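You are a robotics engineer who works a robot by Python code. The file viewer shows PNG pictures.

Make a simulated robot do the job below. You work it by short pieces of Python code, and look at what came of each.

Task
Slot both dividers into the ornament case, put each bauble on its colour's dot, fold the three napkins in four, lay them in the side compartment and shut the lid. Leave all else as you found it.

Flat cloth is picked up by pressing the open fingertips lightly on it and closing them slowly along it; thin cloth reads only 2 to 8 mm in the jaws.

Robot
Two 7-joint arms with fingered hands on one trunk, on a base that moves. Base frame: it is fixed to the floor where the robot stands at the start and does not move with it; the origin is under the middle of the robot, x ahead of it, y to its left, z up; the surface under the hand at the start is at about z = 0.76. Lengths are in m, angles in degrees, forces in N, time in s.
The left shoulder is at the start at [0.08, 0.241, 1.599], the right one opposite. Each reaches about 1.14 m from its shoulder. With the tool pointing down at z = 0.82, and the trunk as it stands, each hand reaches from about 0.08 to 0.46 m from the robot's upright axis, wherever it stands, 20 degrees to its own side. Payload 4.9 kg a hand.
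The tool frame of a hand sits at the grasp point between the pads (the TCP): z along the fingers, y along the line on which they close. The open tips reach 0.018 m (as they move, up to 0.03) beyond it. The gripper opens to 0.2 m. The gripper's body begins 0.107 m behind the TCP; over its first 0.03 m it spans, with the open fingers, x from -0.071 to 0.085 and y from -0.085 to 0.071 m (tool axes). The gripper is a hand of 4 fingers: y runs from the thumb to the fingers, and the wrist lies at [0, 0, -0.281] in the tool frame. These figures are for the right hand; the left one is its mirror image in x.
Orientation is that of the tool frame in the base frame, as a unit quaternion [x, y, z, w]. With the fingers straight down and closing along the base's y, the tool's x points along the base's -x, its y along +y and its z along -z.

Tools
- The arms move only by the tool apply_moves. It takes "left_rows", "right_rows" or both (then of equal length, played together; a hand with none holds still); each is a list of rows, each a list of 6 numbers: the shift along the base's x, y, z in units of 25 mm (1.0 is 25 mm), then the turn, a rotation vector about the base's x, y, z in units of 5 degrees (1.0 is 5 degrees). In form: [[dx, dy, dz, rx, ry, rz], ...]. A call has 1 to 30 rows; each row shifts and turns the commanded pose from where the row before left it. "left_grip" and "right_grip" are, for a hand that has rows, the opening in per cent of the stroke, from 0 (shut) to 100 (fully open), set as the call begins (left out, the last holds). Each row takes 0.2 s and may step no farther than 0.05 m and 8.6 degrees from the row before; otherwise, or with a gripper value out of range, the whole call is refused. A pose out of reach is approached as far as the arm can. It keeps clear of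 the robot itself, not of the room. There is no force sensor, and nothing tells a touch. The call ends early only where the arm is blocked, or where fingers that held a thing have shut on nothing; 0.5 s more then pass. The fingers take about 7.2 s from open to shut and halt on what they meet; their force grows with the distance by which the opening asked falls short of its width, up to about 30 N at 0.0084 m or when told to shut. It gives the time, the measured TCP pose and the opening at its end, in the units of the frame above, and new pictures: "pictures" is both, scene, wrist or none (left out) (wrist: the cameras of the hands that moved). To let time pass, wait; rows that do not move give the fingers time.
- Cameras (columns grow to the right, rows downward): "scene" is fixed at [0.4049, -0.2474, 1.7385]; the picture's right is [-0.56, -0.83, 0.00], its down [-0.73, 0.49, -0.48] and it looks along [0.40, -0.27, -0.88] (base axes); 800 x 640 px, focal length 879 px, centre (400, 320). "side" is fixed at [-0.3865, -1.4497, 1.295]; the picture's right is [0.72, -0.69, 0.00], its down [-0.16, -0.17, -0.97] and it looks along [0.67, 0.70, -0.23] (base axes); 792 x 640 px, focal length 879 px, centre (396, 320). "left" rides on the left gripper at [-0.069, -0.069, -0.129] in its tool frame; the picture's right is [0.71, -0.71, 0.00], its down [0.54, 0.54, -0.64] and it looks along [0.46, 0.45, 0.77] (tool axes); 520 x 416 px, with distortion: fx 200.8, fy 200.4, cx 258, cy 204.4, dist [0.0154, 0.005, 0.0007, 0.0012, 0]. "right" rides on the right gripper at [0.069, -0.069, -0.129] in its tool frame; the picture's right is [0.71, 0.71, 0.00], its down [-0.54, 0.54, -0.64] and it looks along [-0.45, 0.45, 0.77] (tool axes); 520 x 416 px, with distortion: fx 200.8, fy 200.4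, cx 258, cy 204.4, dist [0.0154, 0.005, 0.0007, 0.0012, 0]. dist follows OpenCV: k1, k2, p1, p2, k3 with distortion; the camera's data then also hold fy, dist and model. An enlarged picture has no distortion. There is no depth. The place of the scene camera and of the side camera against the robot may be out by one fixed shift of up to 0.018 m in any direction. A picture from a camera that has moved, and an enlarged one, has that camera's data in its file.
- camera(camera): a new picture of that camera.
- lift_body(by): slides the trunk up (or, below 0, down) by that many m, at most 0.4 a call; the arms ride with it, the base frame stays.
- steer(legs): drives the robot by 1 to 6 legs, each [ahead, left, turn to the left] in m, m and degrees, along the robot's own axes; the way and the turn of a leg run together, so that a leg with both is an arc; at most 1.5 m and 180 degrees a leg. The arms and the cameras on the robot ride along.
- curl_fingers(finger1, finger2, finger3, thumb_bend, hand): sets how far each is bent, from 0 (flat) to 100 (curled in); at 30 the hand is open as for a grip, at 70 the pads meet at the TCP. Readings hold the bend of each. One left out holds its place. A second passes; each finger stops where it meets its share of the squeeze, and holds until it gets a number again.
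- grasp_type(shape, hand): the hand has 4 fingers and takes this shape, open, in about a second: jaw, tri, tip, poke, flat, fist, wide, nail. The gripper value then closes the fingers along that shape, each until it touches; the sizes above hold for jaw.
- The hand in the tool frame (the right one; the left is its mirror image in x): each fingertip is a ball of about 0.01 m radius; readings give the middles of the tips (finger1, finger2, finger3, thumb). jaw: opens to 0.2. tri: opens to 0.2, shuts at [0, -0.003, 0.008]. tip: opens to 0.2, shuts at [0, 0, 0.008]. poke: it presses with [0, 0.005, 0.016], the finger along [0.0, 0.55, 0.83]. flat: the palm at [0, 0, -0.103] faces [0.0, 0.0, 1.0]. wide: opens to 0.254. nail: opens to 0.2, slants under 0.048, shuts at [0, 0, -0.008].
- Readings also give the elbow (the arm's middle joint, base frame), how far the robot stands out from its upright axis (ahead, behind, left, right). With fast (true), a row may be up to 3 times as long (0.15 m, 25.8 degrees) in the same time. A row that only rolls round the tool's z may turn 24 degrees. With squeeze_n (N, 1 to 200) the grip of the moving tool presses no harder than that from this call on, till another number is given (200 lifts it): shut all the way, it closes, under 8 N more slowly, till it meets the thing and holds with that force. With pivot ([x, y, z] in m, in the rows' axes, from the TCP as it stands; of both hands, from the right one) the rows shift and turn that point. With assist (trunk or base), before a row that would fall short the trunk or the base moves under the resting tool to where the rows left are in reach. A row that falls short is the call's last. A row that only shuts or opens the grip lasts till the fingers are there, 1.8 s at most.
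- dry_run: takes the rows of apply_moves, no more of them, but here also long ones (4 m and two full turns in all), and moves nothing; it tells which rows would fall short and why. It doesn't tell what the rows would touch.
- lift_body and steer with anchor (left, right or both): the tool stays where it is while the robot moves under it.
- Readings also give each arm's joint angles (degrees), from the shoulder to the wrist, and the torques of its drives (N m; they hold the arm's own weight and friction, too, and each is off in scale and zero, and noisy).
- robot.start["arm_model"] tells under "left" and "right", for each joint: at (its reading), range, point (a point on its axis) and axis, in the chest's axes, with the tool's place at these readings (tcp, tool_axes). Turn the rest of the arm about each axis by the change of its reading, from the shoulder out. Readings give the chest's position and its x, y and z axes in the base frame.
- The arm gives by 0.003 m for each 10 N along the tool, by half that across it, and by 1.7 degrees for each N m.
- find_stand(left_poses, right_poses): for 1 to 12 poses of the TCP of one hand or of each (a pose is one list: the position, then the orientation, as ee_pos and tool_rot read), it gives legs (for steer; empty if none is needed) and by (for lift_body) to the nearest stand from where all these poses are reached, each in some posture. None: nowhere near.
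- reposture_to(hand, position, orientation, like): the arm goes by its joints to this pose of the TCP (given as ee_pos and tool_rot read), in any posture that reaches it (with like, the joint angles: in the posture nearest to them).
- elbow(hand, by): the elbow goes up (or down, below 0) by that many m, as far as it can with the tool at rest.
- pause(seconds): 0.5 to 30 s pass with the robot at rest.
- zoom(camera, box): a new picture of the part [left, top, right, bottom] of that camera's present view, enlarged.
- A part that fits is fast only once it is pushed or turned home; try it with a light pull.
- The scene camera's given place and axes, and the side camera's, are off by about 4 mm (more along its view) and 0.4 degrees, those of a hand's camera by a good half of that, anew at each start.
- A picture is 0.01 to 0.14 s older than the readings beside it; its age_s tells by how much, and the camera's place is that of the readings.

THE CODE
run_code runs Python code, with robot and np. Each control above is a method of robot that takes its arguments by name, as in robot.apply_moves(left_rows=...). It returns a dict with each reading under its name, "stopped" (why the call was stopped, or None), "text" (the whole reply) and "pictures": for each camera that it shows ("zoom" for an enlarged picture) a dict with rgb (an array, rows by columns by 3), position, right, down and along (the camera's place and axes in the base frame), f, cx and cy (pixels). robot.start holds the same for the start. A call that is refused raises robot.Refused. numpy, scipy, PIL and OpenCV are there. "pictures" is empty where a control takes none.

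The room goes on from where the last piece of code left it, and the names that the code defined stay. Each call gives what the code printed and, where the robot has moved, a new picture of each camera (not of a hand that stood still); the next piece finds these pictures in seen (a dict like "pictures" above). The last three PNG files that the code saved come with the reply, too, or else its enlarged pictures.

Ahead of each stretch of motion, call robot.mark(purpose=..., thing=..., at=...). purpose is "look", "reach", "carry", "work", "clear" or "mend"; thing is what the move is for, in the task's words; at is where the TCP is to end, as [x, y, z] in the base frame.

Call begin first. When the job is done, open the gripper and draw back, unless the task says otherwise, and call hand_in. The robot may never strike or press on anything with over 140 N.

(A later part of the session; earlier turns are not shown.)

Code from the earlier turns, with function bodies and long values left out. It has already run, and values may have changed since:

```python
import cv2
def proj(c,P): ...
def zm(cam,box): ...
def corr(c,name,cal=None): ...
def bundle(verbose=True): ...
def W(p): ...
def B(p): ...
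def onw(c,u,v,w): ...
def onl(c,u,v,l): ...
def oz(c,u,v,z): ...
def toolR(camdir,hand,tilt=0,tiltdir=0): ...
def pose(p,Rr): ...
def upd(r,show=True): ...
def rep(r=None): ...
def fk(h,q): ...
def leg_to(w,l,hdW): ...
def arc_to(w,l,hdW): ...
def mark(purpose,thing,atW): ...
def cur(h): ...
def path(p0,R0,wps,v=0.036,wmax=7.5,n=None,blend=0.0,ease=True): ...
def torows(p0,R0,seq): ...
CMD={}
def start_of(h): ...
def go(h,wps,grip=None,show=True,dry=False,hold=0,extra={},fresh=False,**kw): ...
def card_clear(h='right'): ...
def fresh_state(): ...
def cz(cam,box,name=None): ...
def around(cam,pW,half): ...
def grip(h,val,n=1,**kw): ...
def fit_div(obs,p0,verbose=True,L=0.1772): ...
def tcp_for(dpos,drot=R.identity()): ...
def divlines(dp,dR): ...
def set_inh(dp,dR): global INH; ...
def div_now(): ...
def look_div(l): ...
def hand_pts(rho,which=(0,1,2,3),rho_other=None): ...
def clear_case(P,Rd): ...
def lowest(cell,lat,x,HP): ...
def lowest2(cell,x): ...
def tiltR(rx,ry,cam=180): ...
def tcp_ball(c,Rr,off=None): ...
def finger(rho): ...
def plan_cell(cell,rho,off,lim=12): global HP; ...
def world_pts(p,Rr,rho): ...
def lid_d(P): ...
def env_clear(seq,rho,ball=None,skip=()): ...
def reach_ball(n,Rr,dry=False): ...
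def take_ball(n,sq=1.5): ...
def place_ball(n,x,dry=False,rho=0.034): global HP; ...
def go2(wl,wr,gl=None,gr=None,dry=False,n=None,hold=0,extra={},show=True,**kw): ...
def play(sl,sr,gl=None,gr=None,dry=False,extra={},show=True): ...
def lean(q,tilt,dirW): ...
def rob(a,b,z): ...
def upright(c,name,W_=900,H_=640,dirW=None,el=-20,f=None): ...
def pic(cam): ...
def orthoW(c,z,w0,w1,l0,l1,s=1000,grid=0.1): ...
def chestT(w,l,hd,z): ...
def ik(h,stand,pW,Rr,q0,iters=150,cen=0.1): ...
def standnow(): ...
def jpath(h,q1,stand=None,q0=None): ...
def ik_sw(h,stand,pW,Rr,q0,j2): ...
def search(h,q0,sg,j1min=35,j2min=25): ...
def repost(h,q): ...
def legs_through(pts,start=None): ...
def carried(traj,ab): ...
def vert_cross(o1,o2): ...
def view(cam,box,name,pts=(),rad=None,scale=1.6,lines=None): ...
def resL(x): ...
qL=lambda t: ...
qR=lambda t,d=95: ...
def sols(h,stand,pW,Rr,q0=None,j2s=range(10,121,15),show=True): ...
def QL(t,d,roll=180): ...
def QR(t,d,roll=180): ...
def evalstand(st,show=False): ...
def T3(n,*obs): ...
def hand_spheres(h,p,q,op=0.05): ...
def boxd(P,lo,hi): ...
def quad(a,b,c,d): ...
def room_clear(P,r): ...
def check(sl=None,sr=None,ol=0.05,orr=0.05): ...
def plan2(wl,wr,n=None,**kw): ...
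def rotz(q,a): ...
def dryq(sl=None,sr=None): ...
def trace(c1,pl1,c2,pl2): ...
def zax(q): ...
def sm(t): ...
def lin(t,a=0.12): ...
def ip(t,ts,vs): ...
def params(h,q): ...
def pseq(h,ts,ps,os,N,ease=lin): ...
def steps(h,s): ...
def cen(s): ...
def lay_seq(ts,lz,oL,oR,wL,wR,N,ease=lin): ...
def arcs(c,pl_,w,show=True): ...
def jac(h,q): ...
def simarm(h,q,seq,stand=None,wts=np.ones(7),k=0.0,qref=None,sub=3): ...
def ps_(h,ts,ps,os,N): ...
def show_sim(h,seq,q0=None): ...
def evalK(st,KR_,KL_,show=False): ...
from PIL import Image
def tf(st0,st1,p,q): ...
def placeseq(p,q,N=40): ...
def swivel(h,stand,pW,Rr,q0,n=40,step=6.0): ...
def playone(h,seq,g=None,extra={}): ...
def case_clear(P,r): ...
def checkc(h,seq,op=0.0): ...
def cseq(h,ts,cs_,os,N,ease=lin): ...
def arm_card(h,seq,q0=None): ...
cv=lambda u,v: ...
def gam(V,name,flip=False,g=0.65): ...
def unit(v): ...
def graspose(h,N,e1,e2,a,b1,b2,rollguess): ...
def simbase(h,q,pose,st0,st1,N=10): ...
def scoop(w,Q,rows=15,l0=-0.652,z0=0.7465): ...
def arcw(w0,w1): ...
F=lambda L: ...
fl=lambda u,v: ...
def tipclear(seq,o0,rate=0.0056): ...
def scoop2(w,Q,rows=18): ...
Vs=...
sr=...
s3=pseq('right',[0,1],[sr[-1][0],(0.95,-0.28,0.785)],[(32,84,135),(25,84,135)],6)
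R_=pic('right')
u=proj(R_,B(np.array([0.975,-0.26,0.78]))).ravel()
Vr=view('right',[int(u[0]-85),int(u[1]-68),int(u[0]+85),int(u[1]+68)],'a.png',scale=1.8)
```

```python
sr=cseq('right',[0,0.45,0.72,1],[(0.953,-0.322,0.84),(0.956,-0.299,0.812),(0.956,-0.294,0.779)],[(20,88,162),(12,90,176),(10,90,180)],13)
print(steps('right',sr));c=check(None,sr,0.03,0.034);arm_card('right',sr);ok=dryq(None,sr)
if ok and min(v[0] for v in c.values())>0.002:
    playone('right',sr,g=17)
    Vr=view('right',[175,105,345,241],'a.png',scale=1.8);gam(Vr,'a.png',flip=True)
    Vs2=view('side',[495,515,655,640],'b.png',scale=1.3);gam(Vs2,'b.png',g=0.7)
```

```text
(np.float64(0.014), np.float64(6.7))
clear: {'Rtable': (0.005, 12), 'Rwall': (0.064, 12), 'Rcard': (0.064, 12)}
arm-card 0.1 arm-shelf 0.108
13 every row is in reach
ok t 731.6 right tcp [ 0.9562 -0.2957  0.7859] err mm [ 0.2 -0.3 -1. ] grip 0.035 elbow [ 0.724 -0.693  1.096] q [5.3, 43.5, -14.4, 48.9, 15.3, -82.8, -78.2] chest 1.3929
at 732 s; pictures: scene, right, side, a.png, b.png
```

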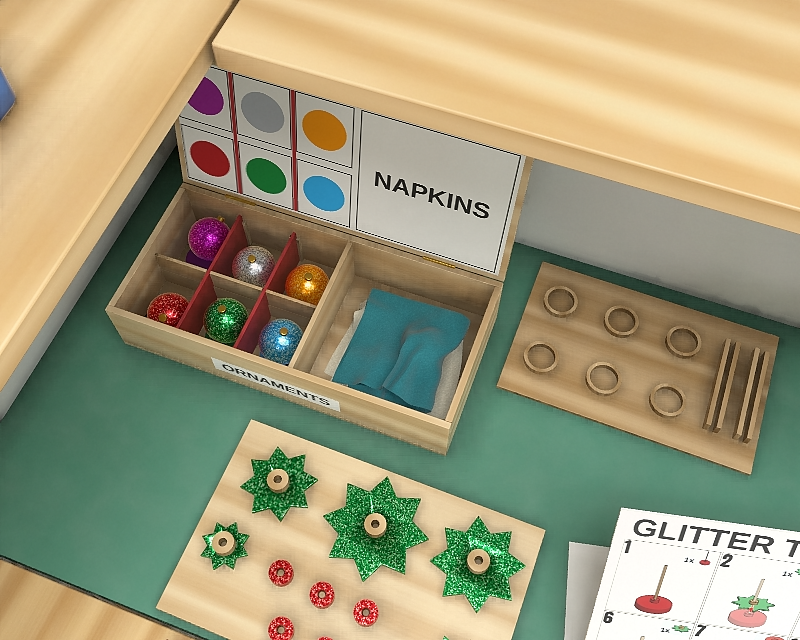

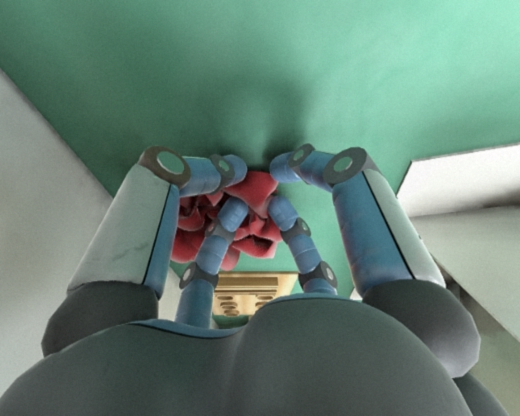

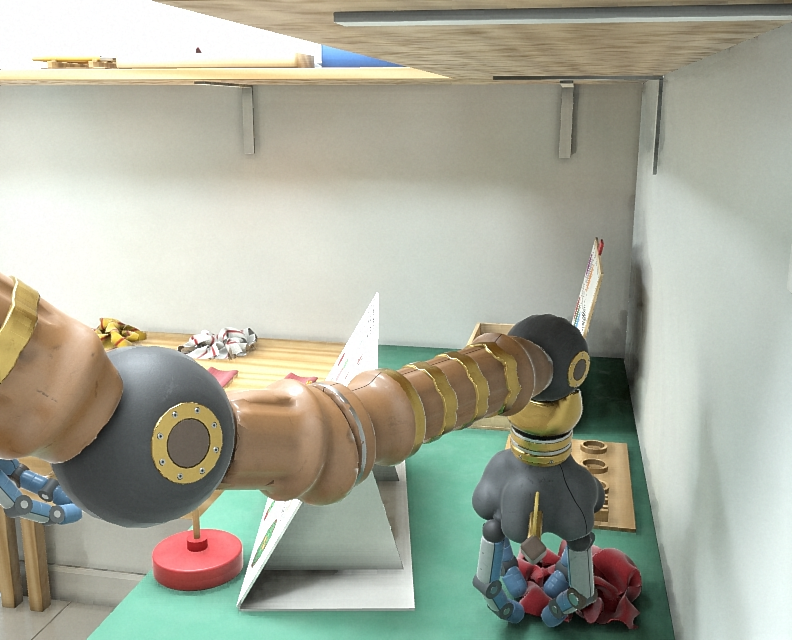

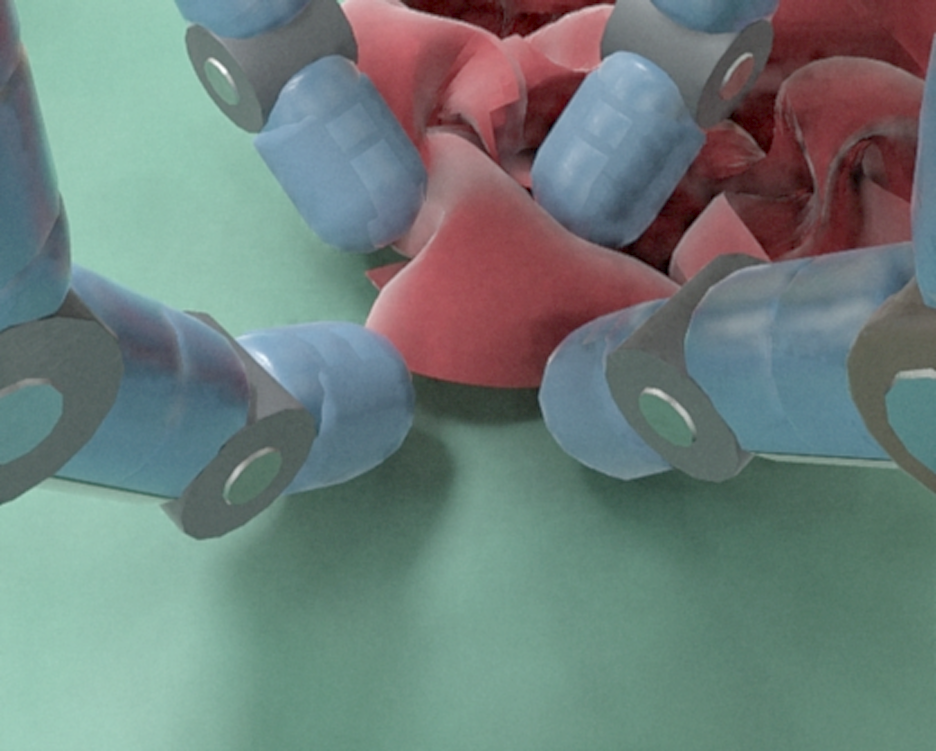

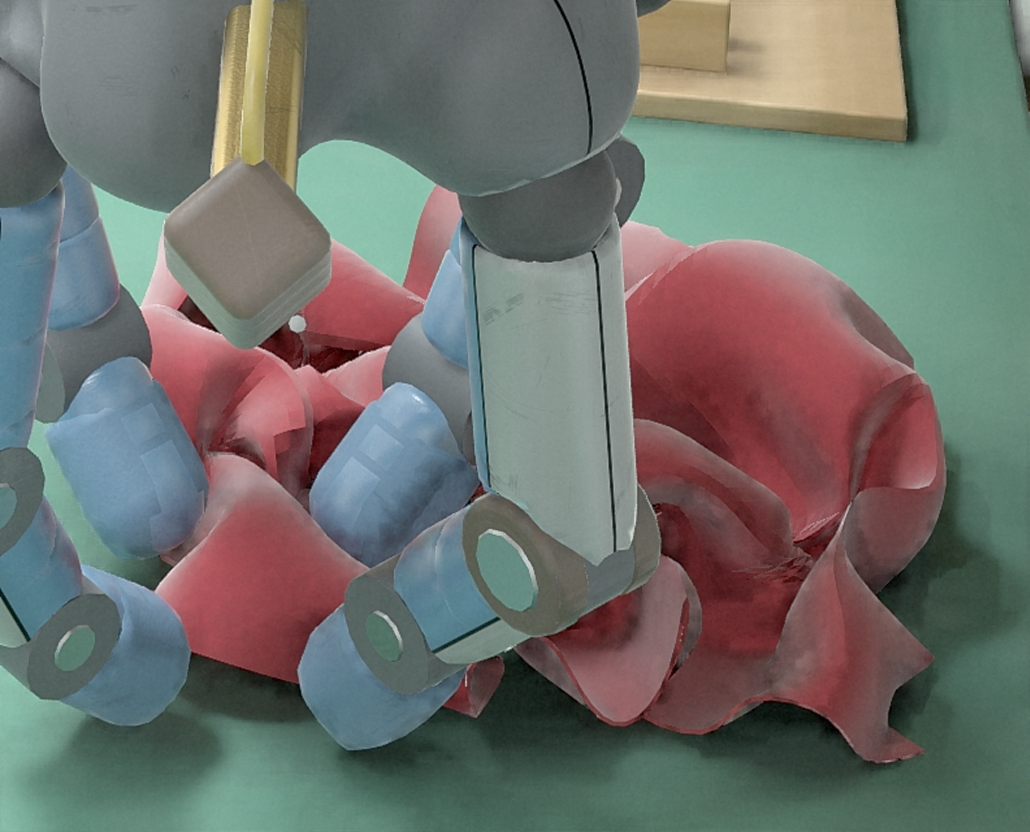

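```python
grip('right',0,n=5,squeeze_n=12)
Vr=view('right',[195,115,325,219],'a.png',scale=1.8);gam(Vr,'a.png',flip=True)
stF=(0.134,-0.964,44.0,1.393)
pH,qH=tf(stF,standnow(),np.array([0.745,-0.595,1.17]),QR(69,78,125));print(pH,params('right',qH))
sr=pseq('right',[0,0.2,0.5,0.78,1],[start_of('right')[0],(0.956,-0.305,0.86),(0.945,-0.36,1.0),(0.89,-0.41,1.11),pH],[(10,90,180),(16,90,175),(40,88,155),(60,86,135),params('right',qH)],20)
print(steps('right',sr));c=check(None,sr,0.03,0.0);arm_card('right',sr);ok=dryq(None,sr)
```

```text
None t 734.2 tcp [ 0.9561 -0.2957  0.7863] grip 0.0 [67.0, 67.0, 67.0, 69.0] [[0.0132, 0.0005, 0.0111], [-0.0008, 0.0122, 0.0109], [-0.0146, 0.0008, 0.0113], [-0.0004, -0.0138, 0.0096]]
[ 0.817  -0.4108  1.1699] (np.float64(69.00000000000001), np.float64(85.63732866225195), np.float64(124.99999999999999))
(np.float64(0.031), np.float64(7.1))
clear: {'Rtable': (0.011, 0), 'Rshelf': (-0.007, 19), 'Rwall': (0.064, 0), 'Rcard': (0.065, 0)}
arm-card 0.101 arm-shelf -0.008
20 every row is in reach
at 734 s; pictures: scene, right, side, a.png
```

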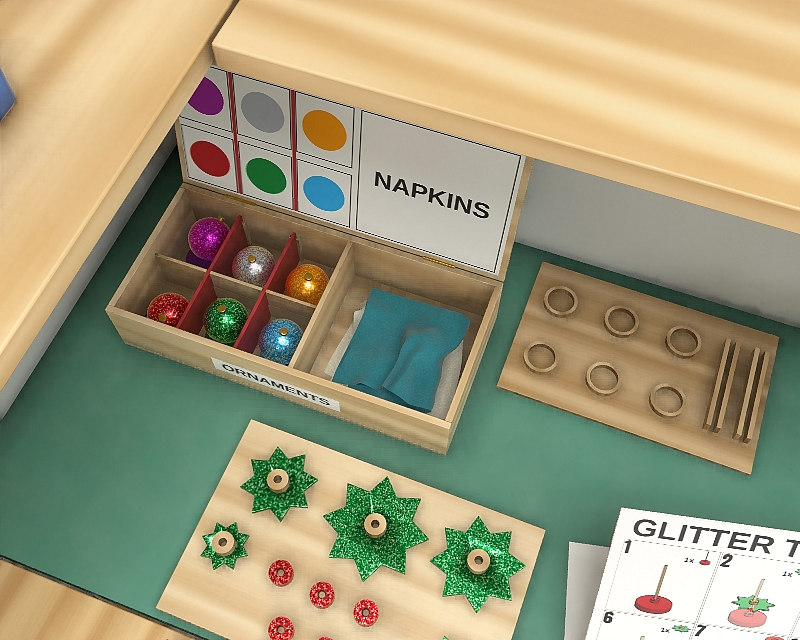

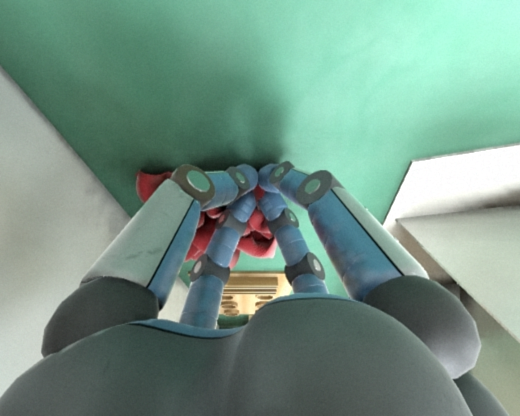

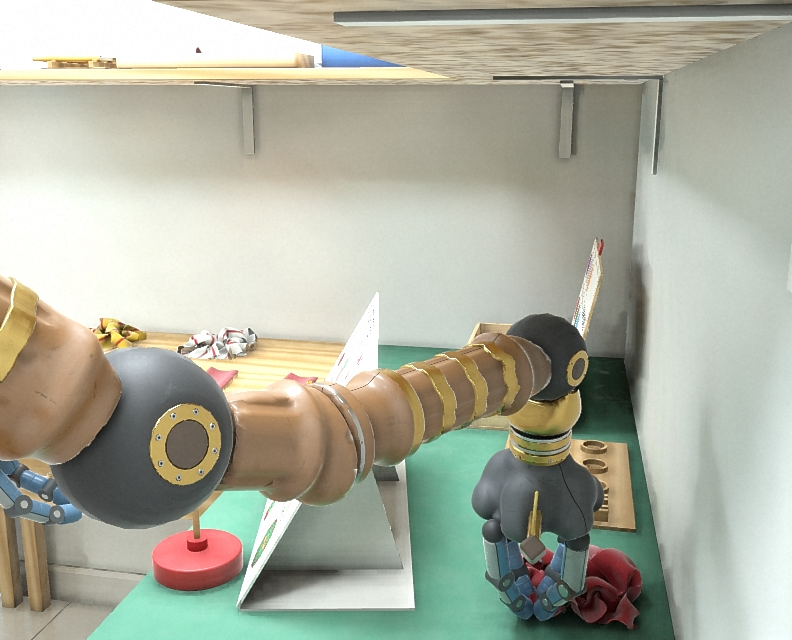

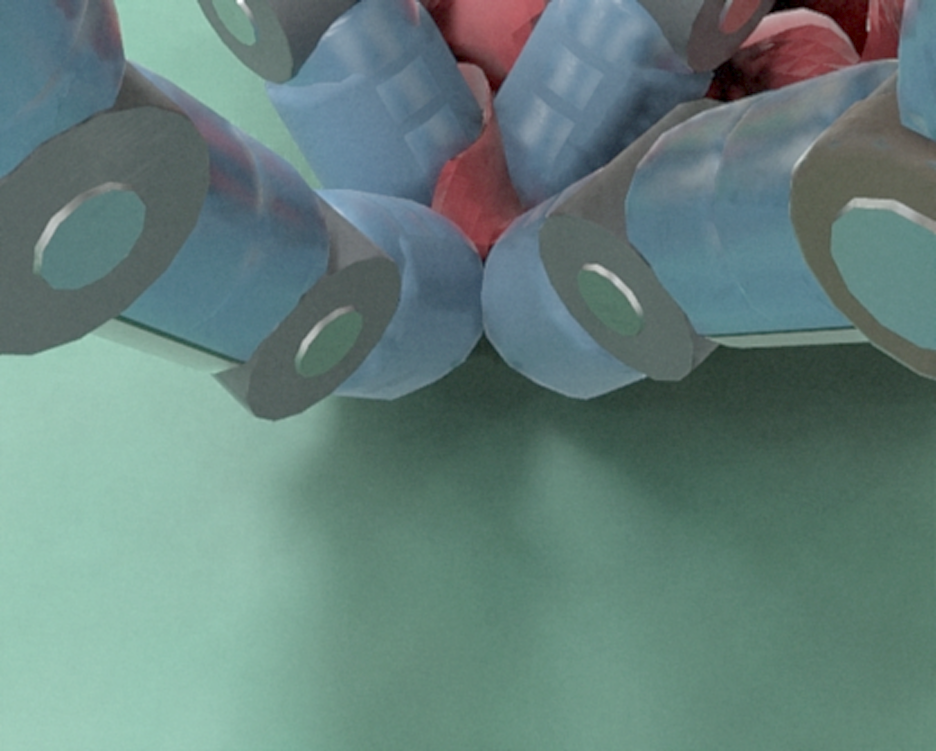

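```python
sr=pseq('right',[0,0.2,0.5,0.78,1],[start_of('right')[0],(0.956,-0.305,0.86),(0.945,-0.36,0.995),(0.905,-0.425,1.085),(0.85,-0.485,1.135)],[(10,90,180),(17,90,175),(43,88,155),(62,86,135),(72,85,125)],20)
print(steps('right',sr));c=check(None,sr,0.03,0.0);arm_card('right',sr);ok=dryq(None,sr)
if ok and c['Rshelf'][0]>0.03:
    mark('carry','red napkin',sr[-1][0])
    playone('right',sr)
    Vs2=view('side',[270,330,590,640],'b.png',scale=1.2);gam(Vs2,'b.png',g=0.7)
```

```text
(np.float64(0.03), np.float64(7.3))
clear: {'Rtable': (0.011, 0), 'Rshelf': (0.043, 17), 'Rwall': (0.064, 0), 'Rcard': (0.065, 0)}
arm-card 0.101 arm-shelf 0.041
20 every row is in reach
ok t 738.7 right tcp [ 0.8505 -0.4848  1.1343] err mm [ 0.5  0.2 -0.7] grip 0.0 elbow [ 0.553 -0.907  0.949] q [11.0, 3.2, 10.8, 133.9, 51.7, -81.9, -25.0] chest 1.3929
at 739 s; pictures: scene, right, side, b.png
```

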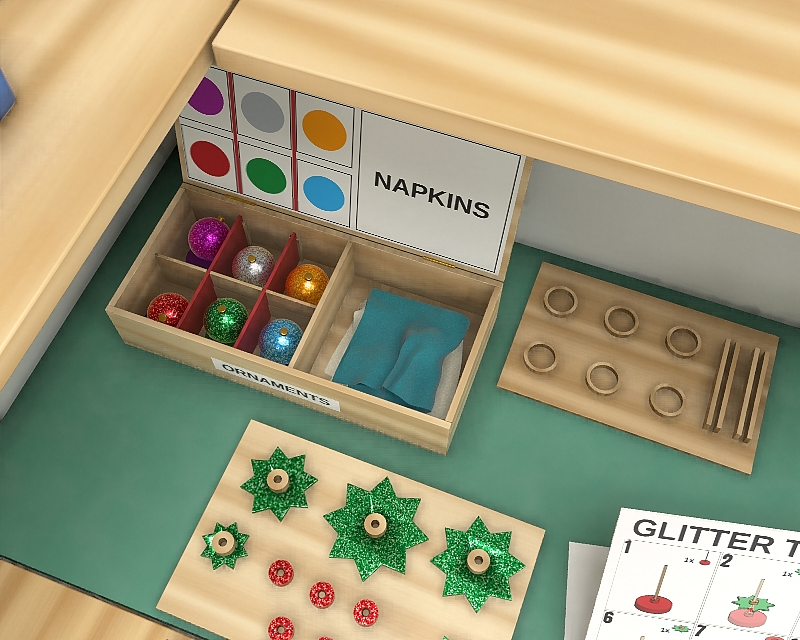

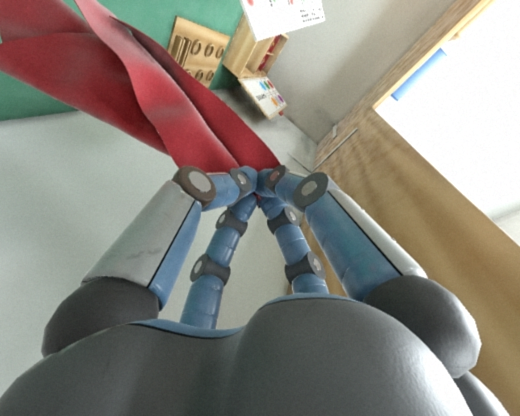

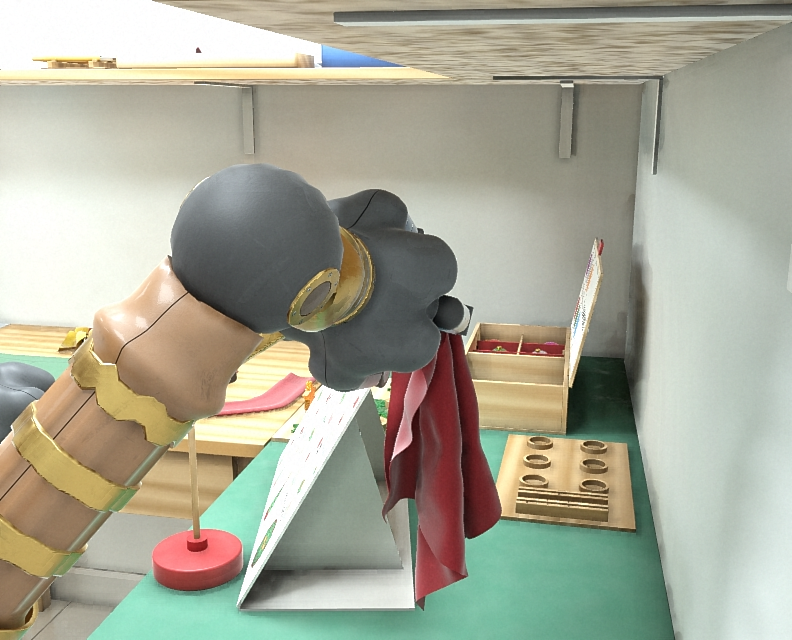

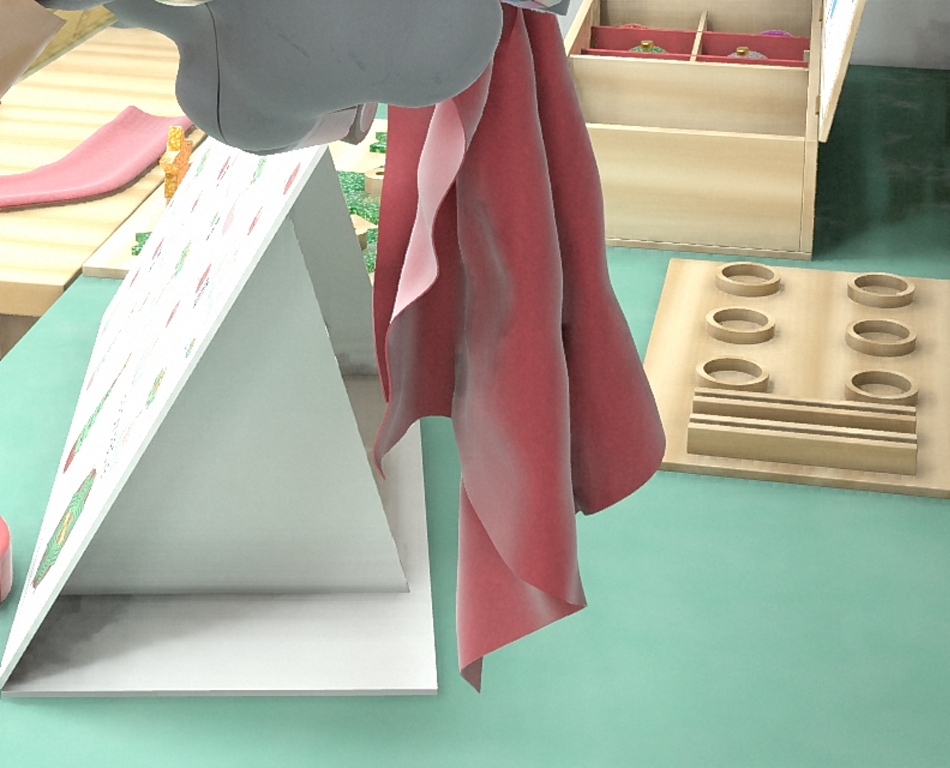

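```python
R_=pic('right');L=pic('left')
Vr=view('right',[0,0,220,176],'a.png',scale=1.8);gam(Vr,'a.png')
print(proj(L,B(np.array([0.82,-0.5,0.9]))))
Image.fromarray(cv2.resize(L['rgb'],None,fx=2,fy=2,interpolation=cv2.INTER_CUBIC)).save('b.png')
for l in(-0.48,-0.50,-0.52):p=onl(Vs2,383,478,l);print(p.round(3),proj(Vr,B(p)).round())
```

```text
[ 41.43   252.5574]
[ 0.84  -0.48   0.948] [225.  46.]
[ 0.844 -0.5    0.958] [139.  98.]
[ 0.848 -0.52   0.968] [ 33. 161.]
at 744 s; pictures: a.png, b.png
```

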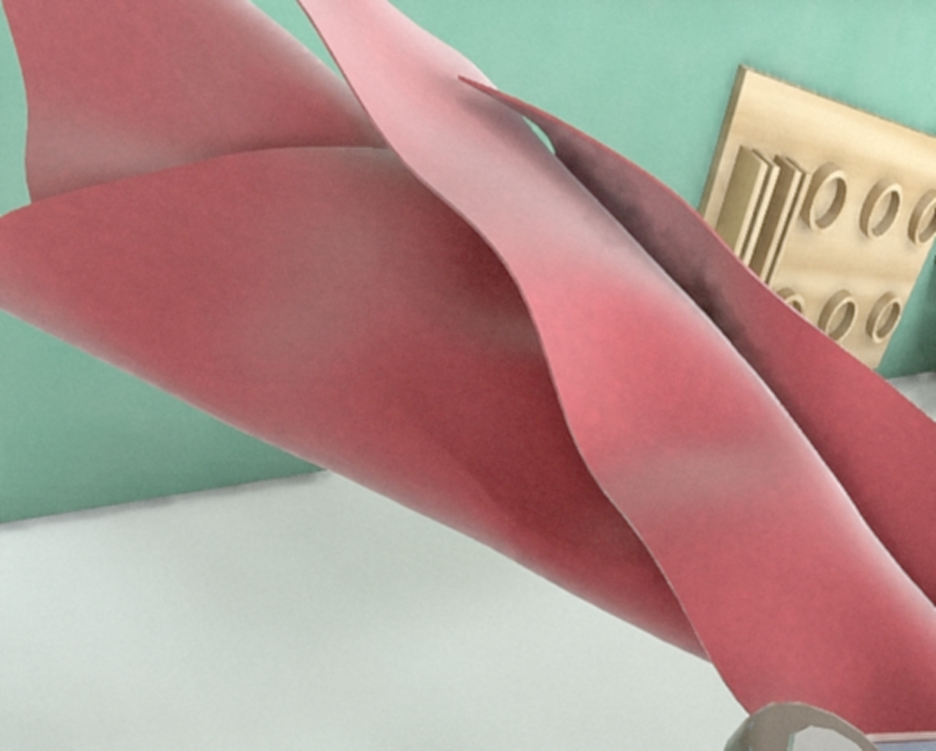

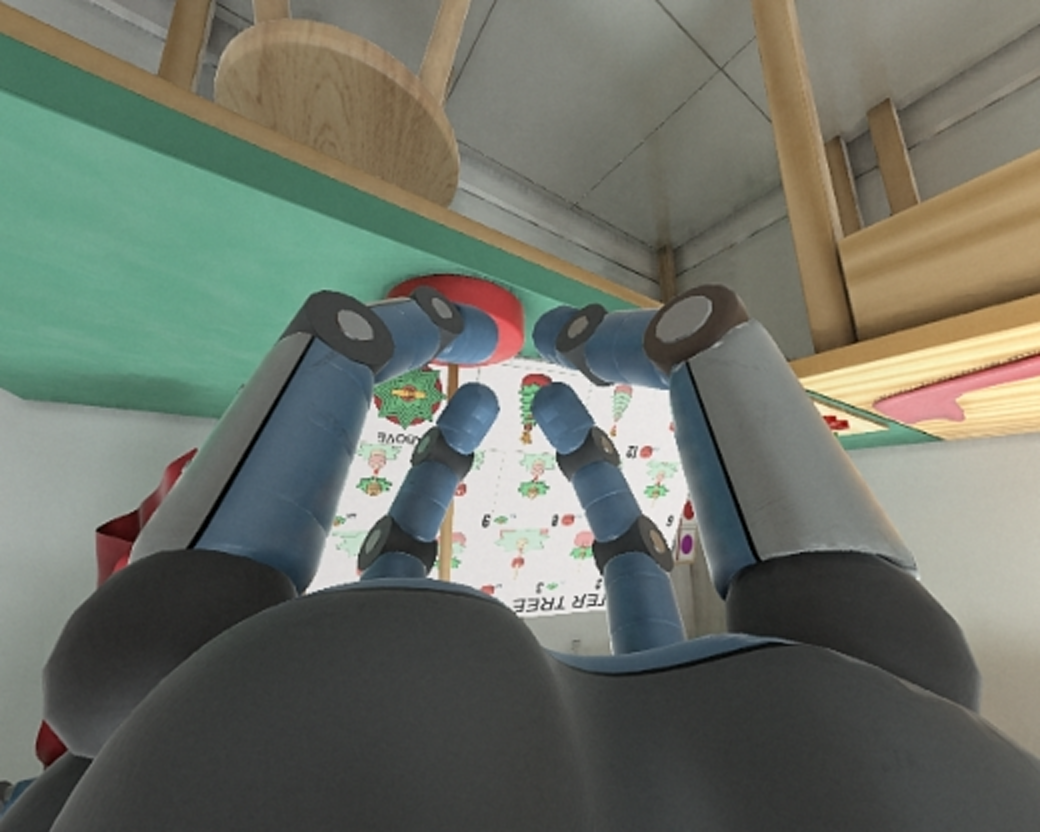

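```python
Vs2=view('side',[340,360,540,630],'b.png',scale=1.2);gam(Vs2,'b.png',g=0.6)
Vr=view('right',[0,0,300,200],'a.png',scale=1.8);gam(Vr,'a.png')
```

```text
at 749 s; pictures: b.png, a.png
```

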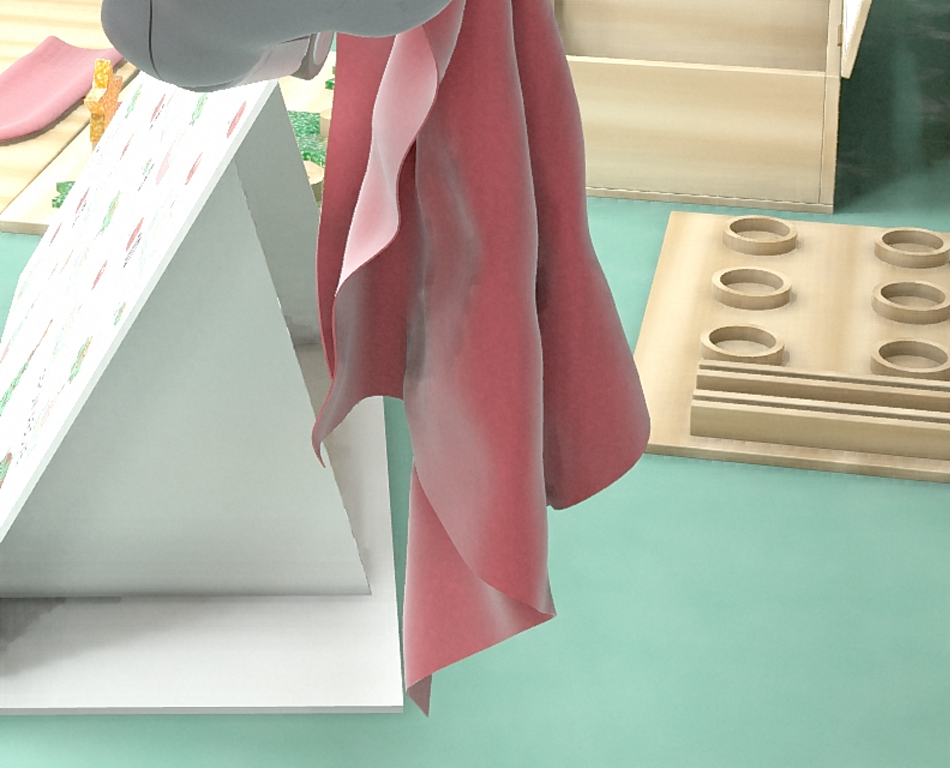

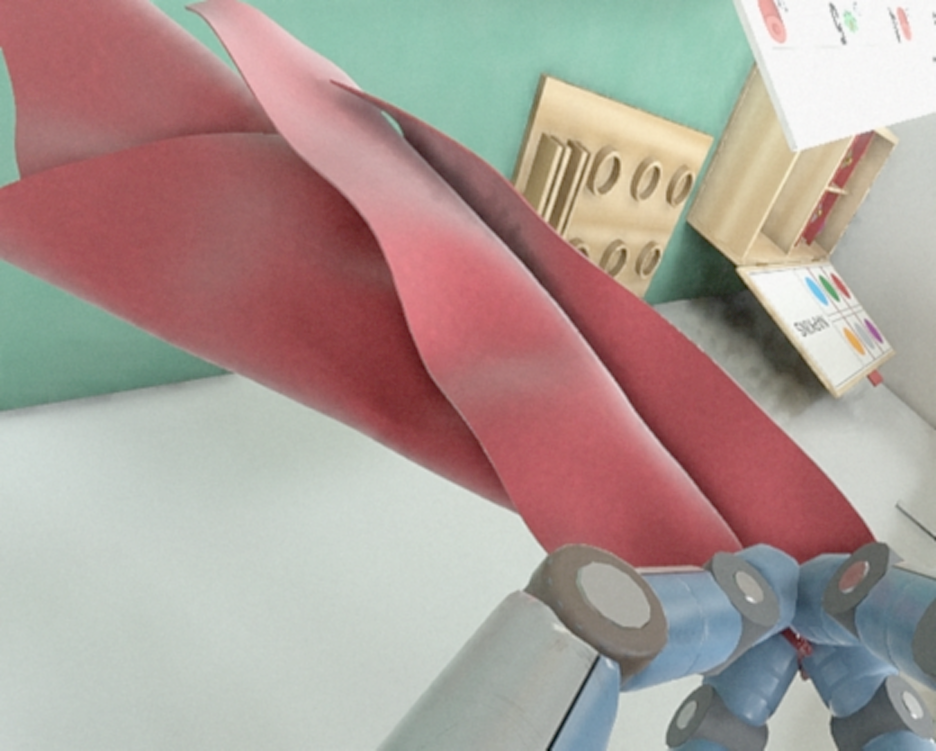

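```python
cA=T3('corner A',(Vs2,325,467),(Vr,186,8))
print('hem up');hu=trace(Vs2,[(315,430),(335,370),(337,300),(370,260),(399,220),(405,160),(437,80)],Vr,[(186,8),(205,18),(240,70),(275,130),(330,180),(375,235),(405,310),(430,375),(490,455),(520,520),(548,555)])
print('hem low');hl=trace(Vs2,[(335,430),(360,402),(385,396)],Vr,[(186,8),(215,0),(250,3),(300,40),(360,88),(390,115)])
for l in(-0.44,-0.45,-0.46,-0.47):
    p=onl(Vr,330,82,l);print(p.round(3),proj(Vs2,B(p)).round())
```

```text
corner A [ 0.833  -0.4684  0.9405] [0. 0.] d from L 0.439 R 0.195
hem up
(315, 430) [ 0.8311 -0.4736  0.9551] 0.1
(335, 370) [ 0.8379 -0.477   0.9766] 0.1
(337, 300) [ 0.8391 -0.481   1.0002] 0.2
(370, 260) [ 0.8491 -0.4825  1.014 ] 0.2
(399, 220) [ 0.8582 -0.486   1.0284] 0.0
(405, 160) [ 0.8608 -0.4916  1.0489] 0.2
(437, 80) [ 0.8703 -0.4963  1.0738] 0.6
hem low
(335, 430) [ 0.8315 -0.4457  0.9418] 0.0
(360, 402) [ 0.8367 -0.4318  0.9454] 0.0
(385, 396) [ 0.8423 -0.4187  0.9419] 0.0
[ 0.837 -0.44   0.949] [357. 403.]
[ 0.833 -0.45   0.959] [336. 386.]
[ 0.828 -0.46   0.968] [315. 369.]
[ 0.824 -0.47   0.978] [294. 352.]
at 749 s; pictures: none, as the robot has not moved
```

```python
Vl=view('left',[20,205,130,315],'a.png',scale=1.4);gam(Vl,'a.png',flip=True)
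print(Vl['rgb'].shape)
for l in(-0.40,-0.43,-0.46):
    for uv in[(428,716),(408,690),(555,615),(412,480)]:
        p=onl(Vs2,*uv,l);q=proj(Vl,B(p)).ravel();print(uv,p.round(3),(Vl['rgb'].shape[1]-1-q[0]).round(),(Vl['rgb'].shape[0]-1-q[1]).round())
```

```text
(584, 728, 3)
(428, 716) [ 0.854 -0.4    0.818] 133.0 526.0
(408, 690) [ 0.847 -0.4    0.827] 137.0 508.0
(555, 615) [ 0.897 -0.4    0.86 ] 150.0 417.0
(412, 480) [ 0.848 -0.4    0.904] 171.0 317.0
(428, 716) [ 0.859 -0.43   0.836] 229.0 487.0
(408, 690) [ 0.853 -0.43   0.845] 234.0 468.0
(555, 615) [ 0.9   -0.43   0.877] 241.0 380.0
(412, 480) [ 0.853 -0.43   0.919] 272.0 277.0
(428, 716) [ 0.864 -0.46   0.855] 332.0 445.0
(408, 690) [ 0.858 -0.46   0.864] 339.0 426.0
(555, 615) [ 0.903 -0.46   0.894] 339.0 341.0
(412, 480) [ 0.858 -0.46   0.935] 382.0 233.0
at 753 s; pictures: a.png
```

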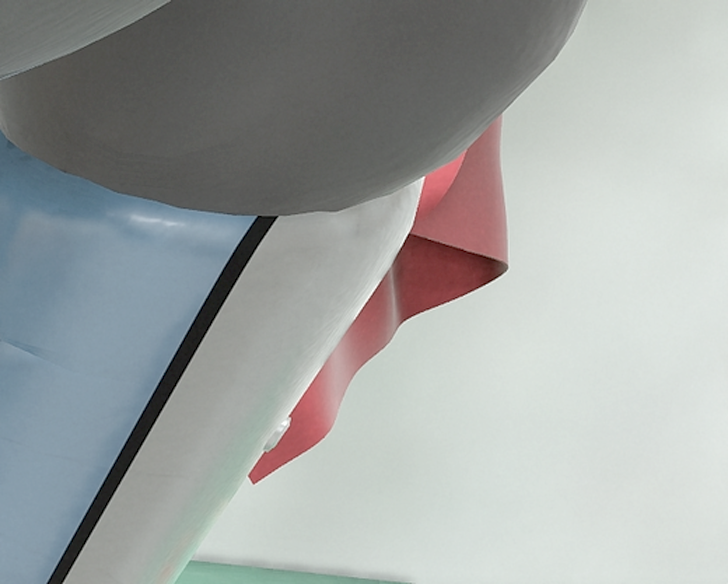

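```python
legs,traj=legs_through([(0.134,-0.964,44)])
st0=standnow();pp,qq=tf(st0,stF,*cur('right'));print(pp,np.round(params('right',qq)),tf(st0,stF,*cur('left'))[0])
mark('carry','red napkin',pp)
r=upd(robot.steer(legs=legs),False);print(r['stopped']);CMD.clear();rep()
N=18
sr=pseq('right',[0,1],[start_of('right')[0],(0.745,-0.595,1.17)],[params('right',start_of('right')[1]),(70,30,125)],N)
sl=pseq('left',[0,0.5,1],[start_of('left')[0],(0.46,-0.56,0.91),(0.575,-0.665,0.965)],[params('left',start_of('left')[1]),(60,26,180),(86,28,180)],N)
print(params('left',start_of('left')[1]),steps('left',sl),steps('right',sr));check(sl,sr,0.04,0);show_sim('left',sl);show_sim('right',sr);arm_card('right',sr);dryq(sl,sr)
```

```text
[ 0.7684 -0.6727  1.1344] [ 72.  77. 125.] [ 0.3802 -0.4385  0.8578]
None
t 755.7 base W [ 0.132 -0.969] hd 43.6 chest z 1.3929
left tcp [ 0.3793 -0.4409  0.8579] grip 0.0278 elbow [-0.14  -0.368  1.194] q [74.5, 67.0, -129.8, 131.3, 14.5, -60.0, 17.9]
right tcp [ 0.7671 -0.6765  1.1347] grip 0.0 elbow [ 0.417 -1.054  0.949] q [11.0, 3.2, 10.9, 133.9, 51.7, -82.0, -25.0]
(np.float64(34.90711866922341), np.float64(26.119201151151064), np.float64(179.82166778058715)) (np.float64(0.021), np.float64(3.3)) (np.float64(0.006), np.float64(3.0))
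clear: {'Rshelf': (0.062, 6)}
left end [  73.   26. -144.  118.  -67.  -62.   35.] elbow [-0.03 -0.58  0.98] min margin [ 28.  57.   1.  12.  97.  51. 137.] J2 range 26.0 67.0
right end [-13.  10. -10. 134. -34. -81.  32.] elbow [ 0.41 -0.99  0.96] min margin [ 94.  67. 137.   7. 114.  34. 140.] J2 range 1.0 10.0
arm-card 0.488 arm-shelf 0.155
18 every row is in reach
at 756 s; pictures: scene, right, left, side
```

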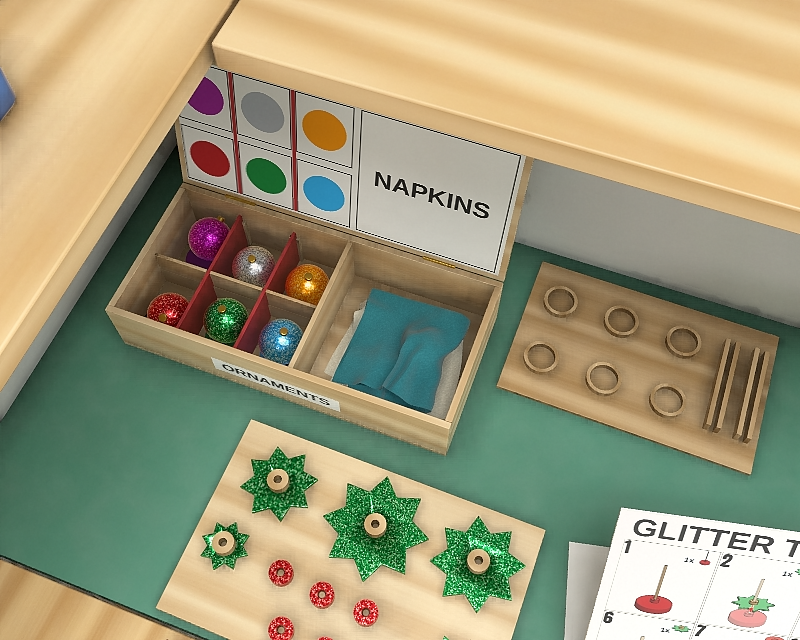

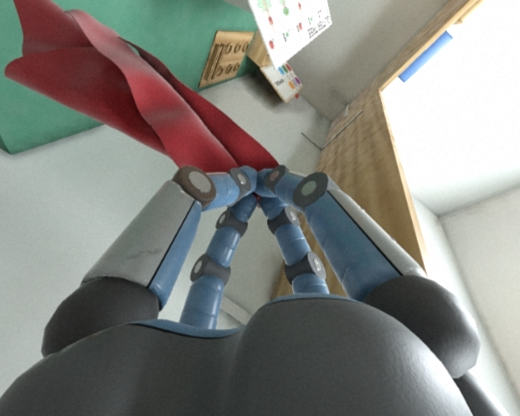

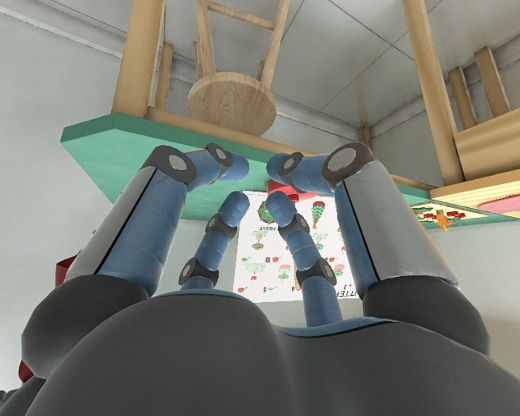

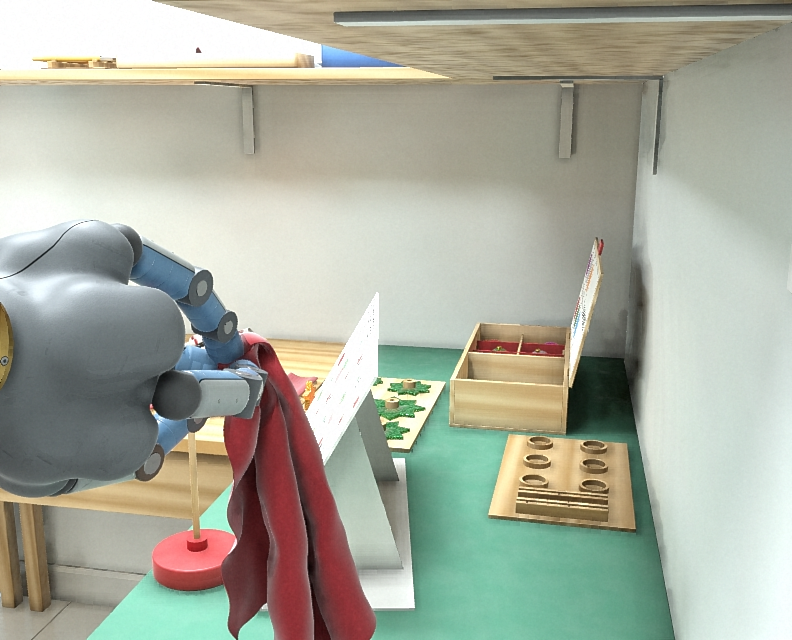

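```python
mark('reach','red napkin',(0.74,-0.59,0.99))
play(sl,sr,gl=18)
upd(robot.pause(seconds=1.5),False)
L=pic('left');u=proj(L,B(np.array([0.745,-0.575,0.99]))).ravel();print(u)
Vs2=view('side',[130,380,390,640],'b.png',scale=1.2);gam(Vs2,'b.png',g=0.6)
Vl=view('left',[int(u[0]-75),int(u[1]-60),int(u[0]+75),int(u[1]+60)],'a.png',scale=1.7);gam(Vl,'a.png',flip=True)
```

```text
ok t 761.5 chest 1.3933
  left tcp [ 0.5744 -0.6648  0.9652] err mm [-0.6  0.2  0.2] rot 0.2 grip 0.0357 elbow [-0.003 -0.546  0.988] q [61.9, 29.2, -139.8, 118.5, -65.4, -68.0, 38.0]
  right tcp [ 0.7452 -0.5945  1.1695] err mm [ 0.2  0.5 -0.5] rot 0.3 grip 0.0 elbow [ 0.412 -0.987  0.958] q [-12.8, 9.0, -10.1, 134.9, -34.2, -80.8, 32.3]
[258.1246 140.2241]
at 765 s; pictures: scene, right, left, side, b.png, a.png
```

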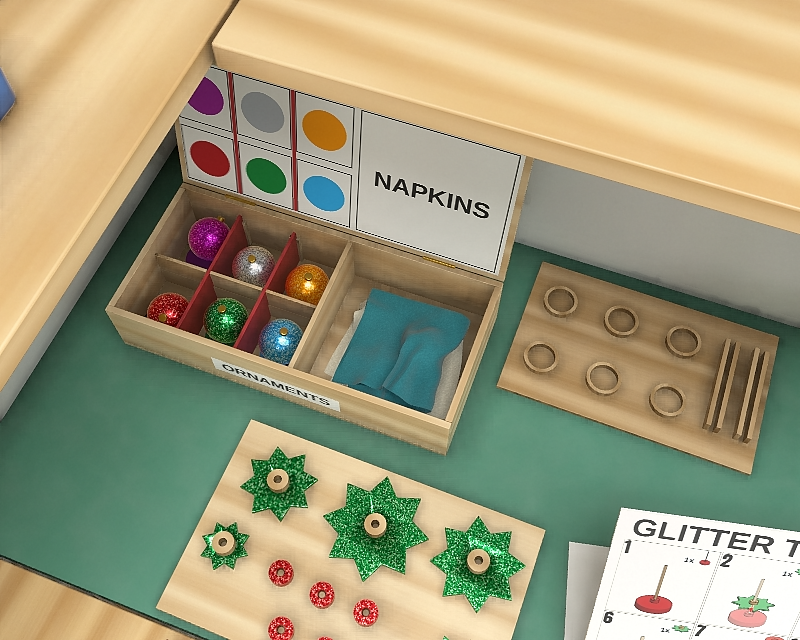

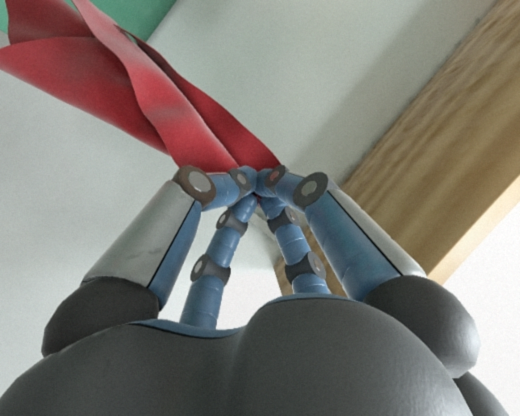

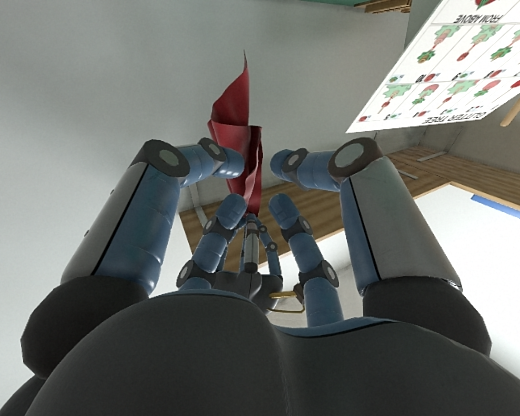

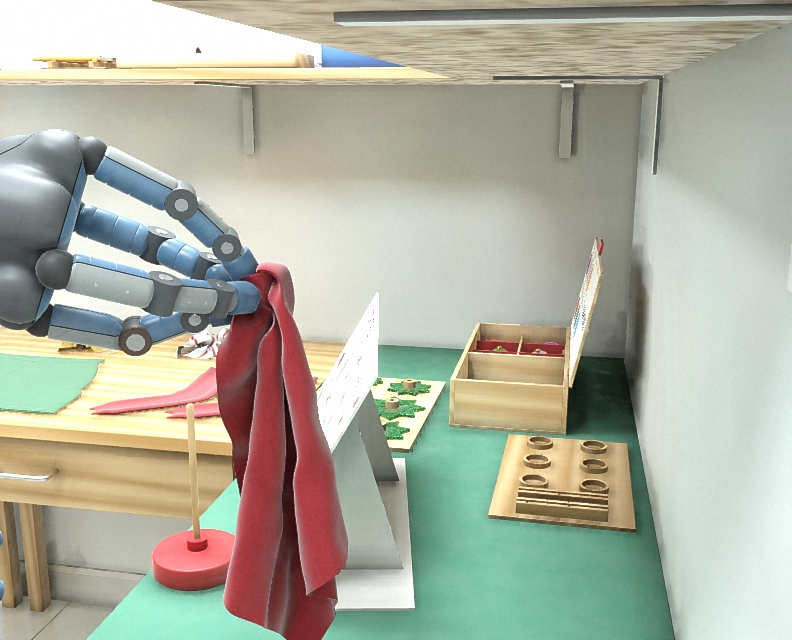

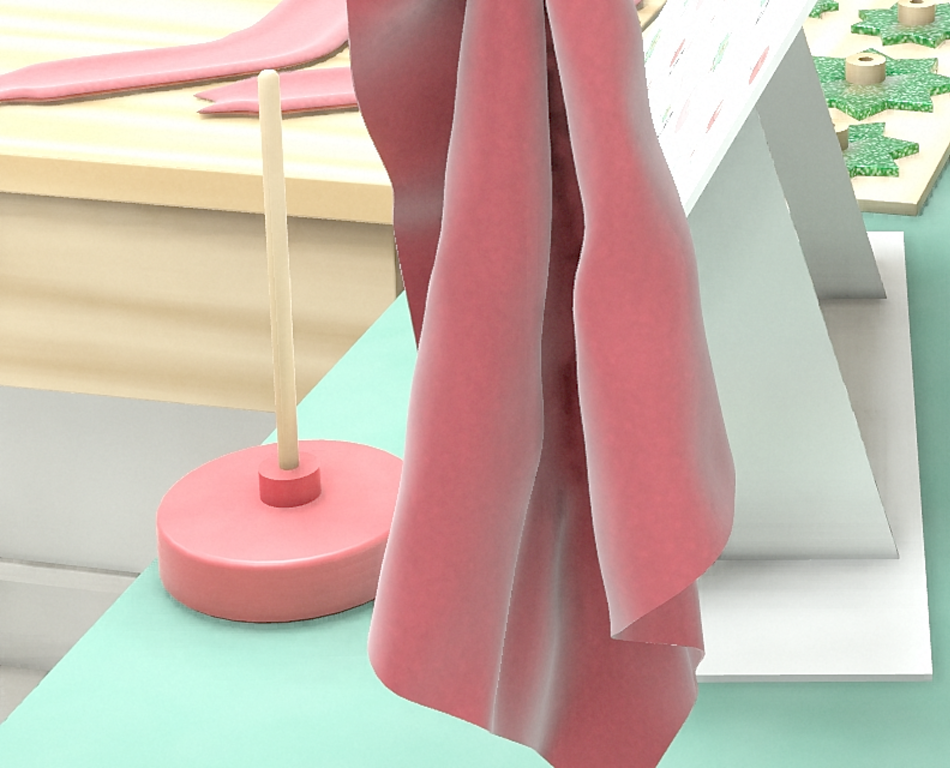

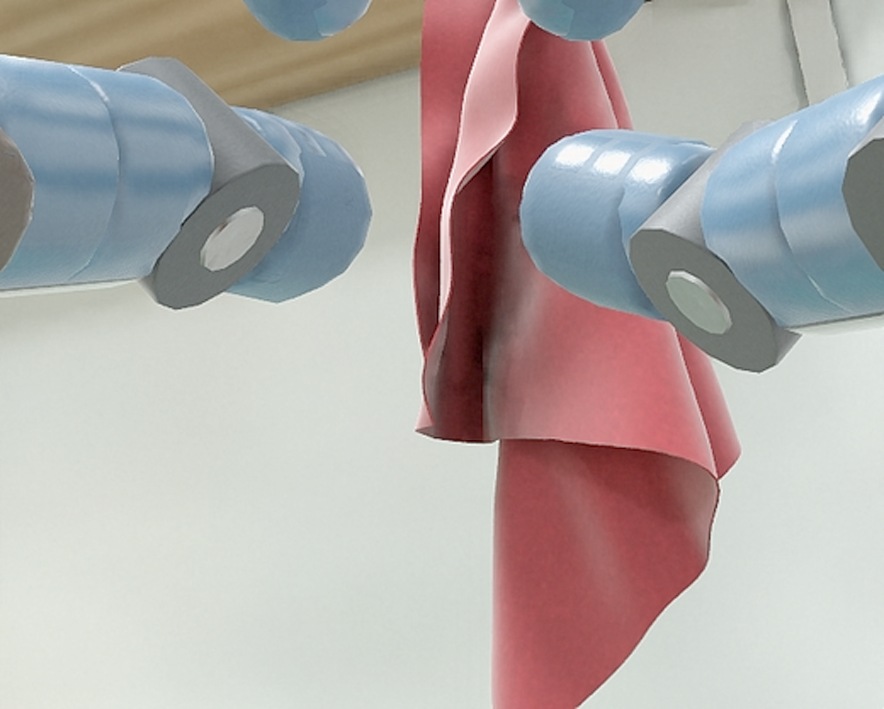

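```python
Vr=view('right',[30,0,190,128],'b.png',scale=1.8);gam(Vr,'b.png')
Vl=view('left',[225,105,295,175],'a.png',scale=2.0);gam(Vl,'a.png',flip=True,g=0.55);print(Vl['rgb'].shape)
```

```text
(834, 1040, 3)
at 771 s; pictures: b.png, a.png
```

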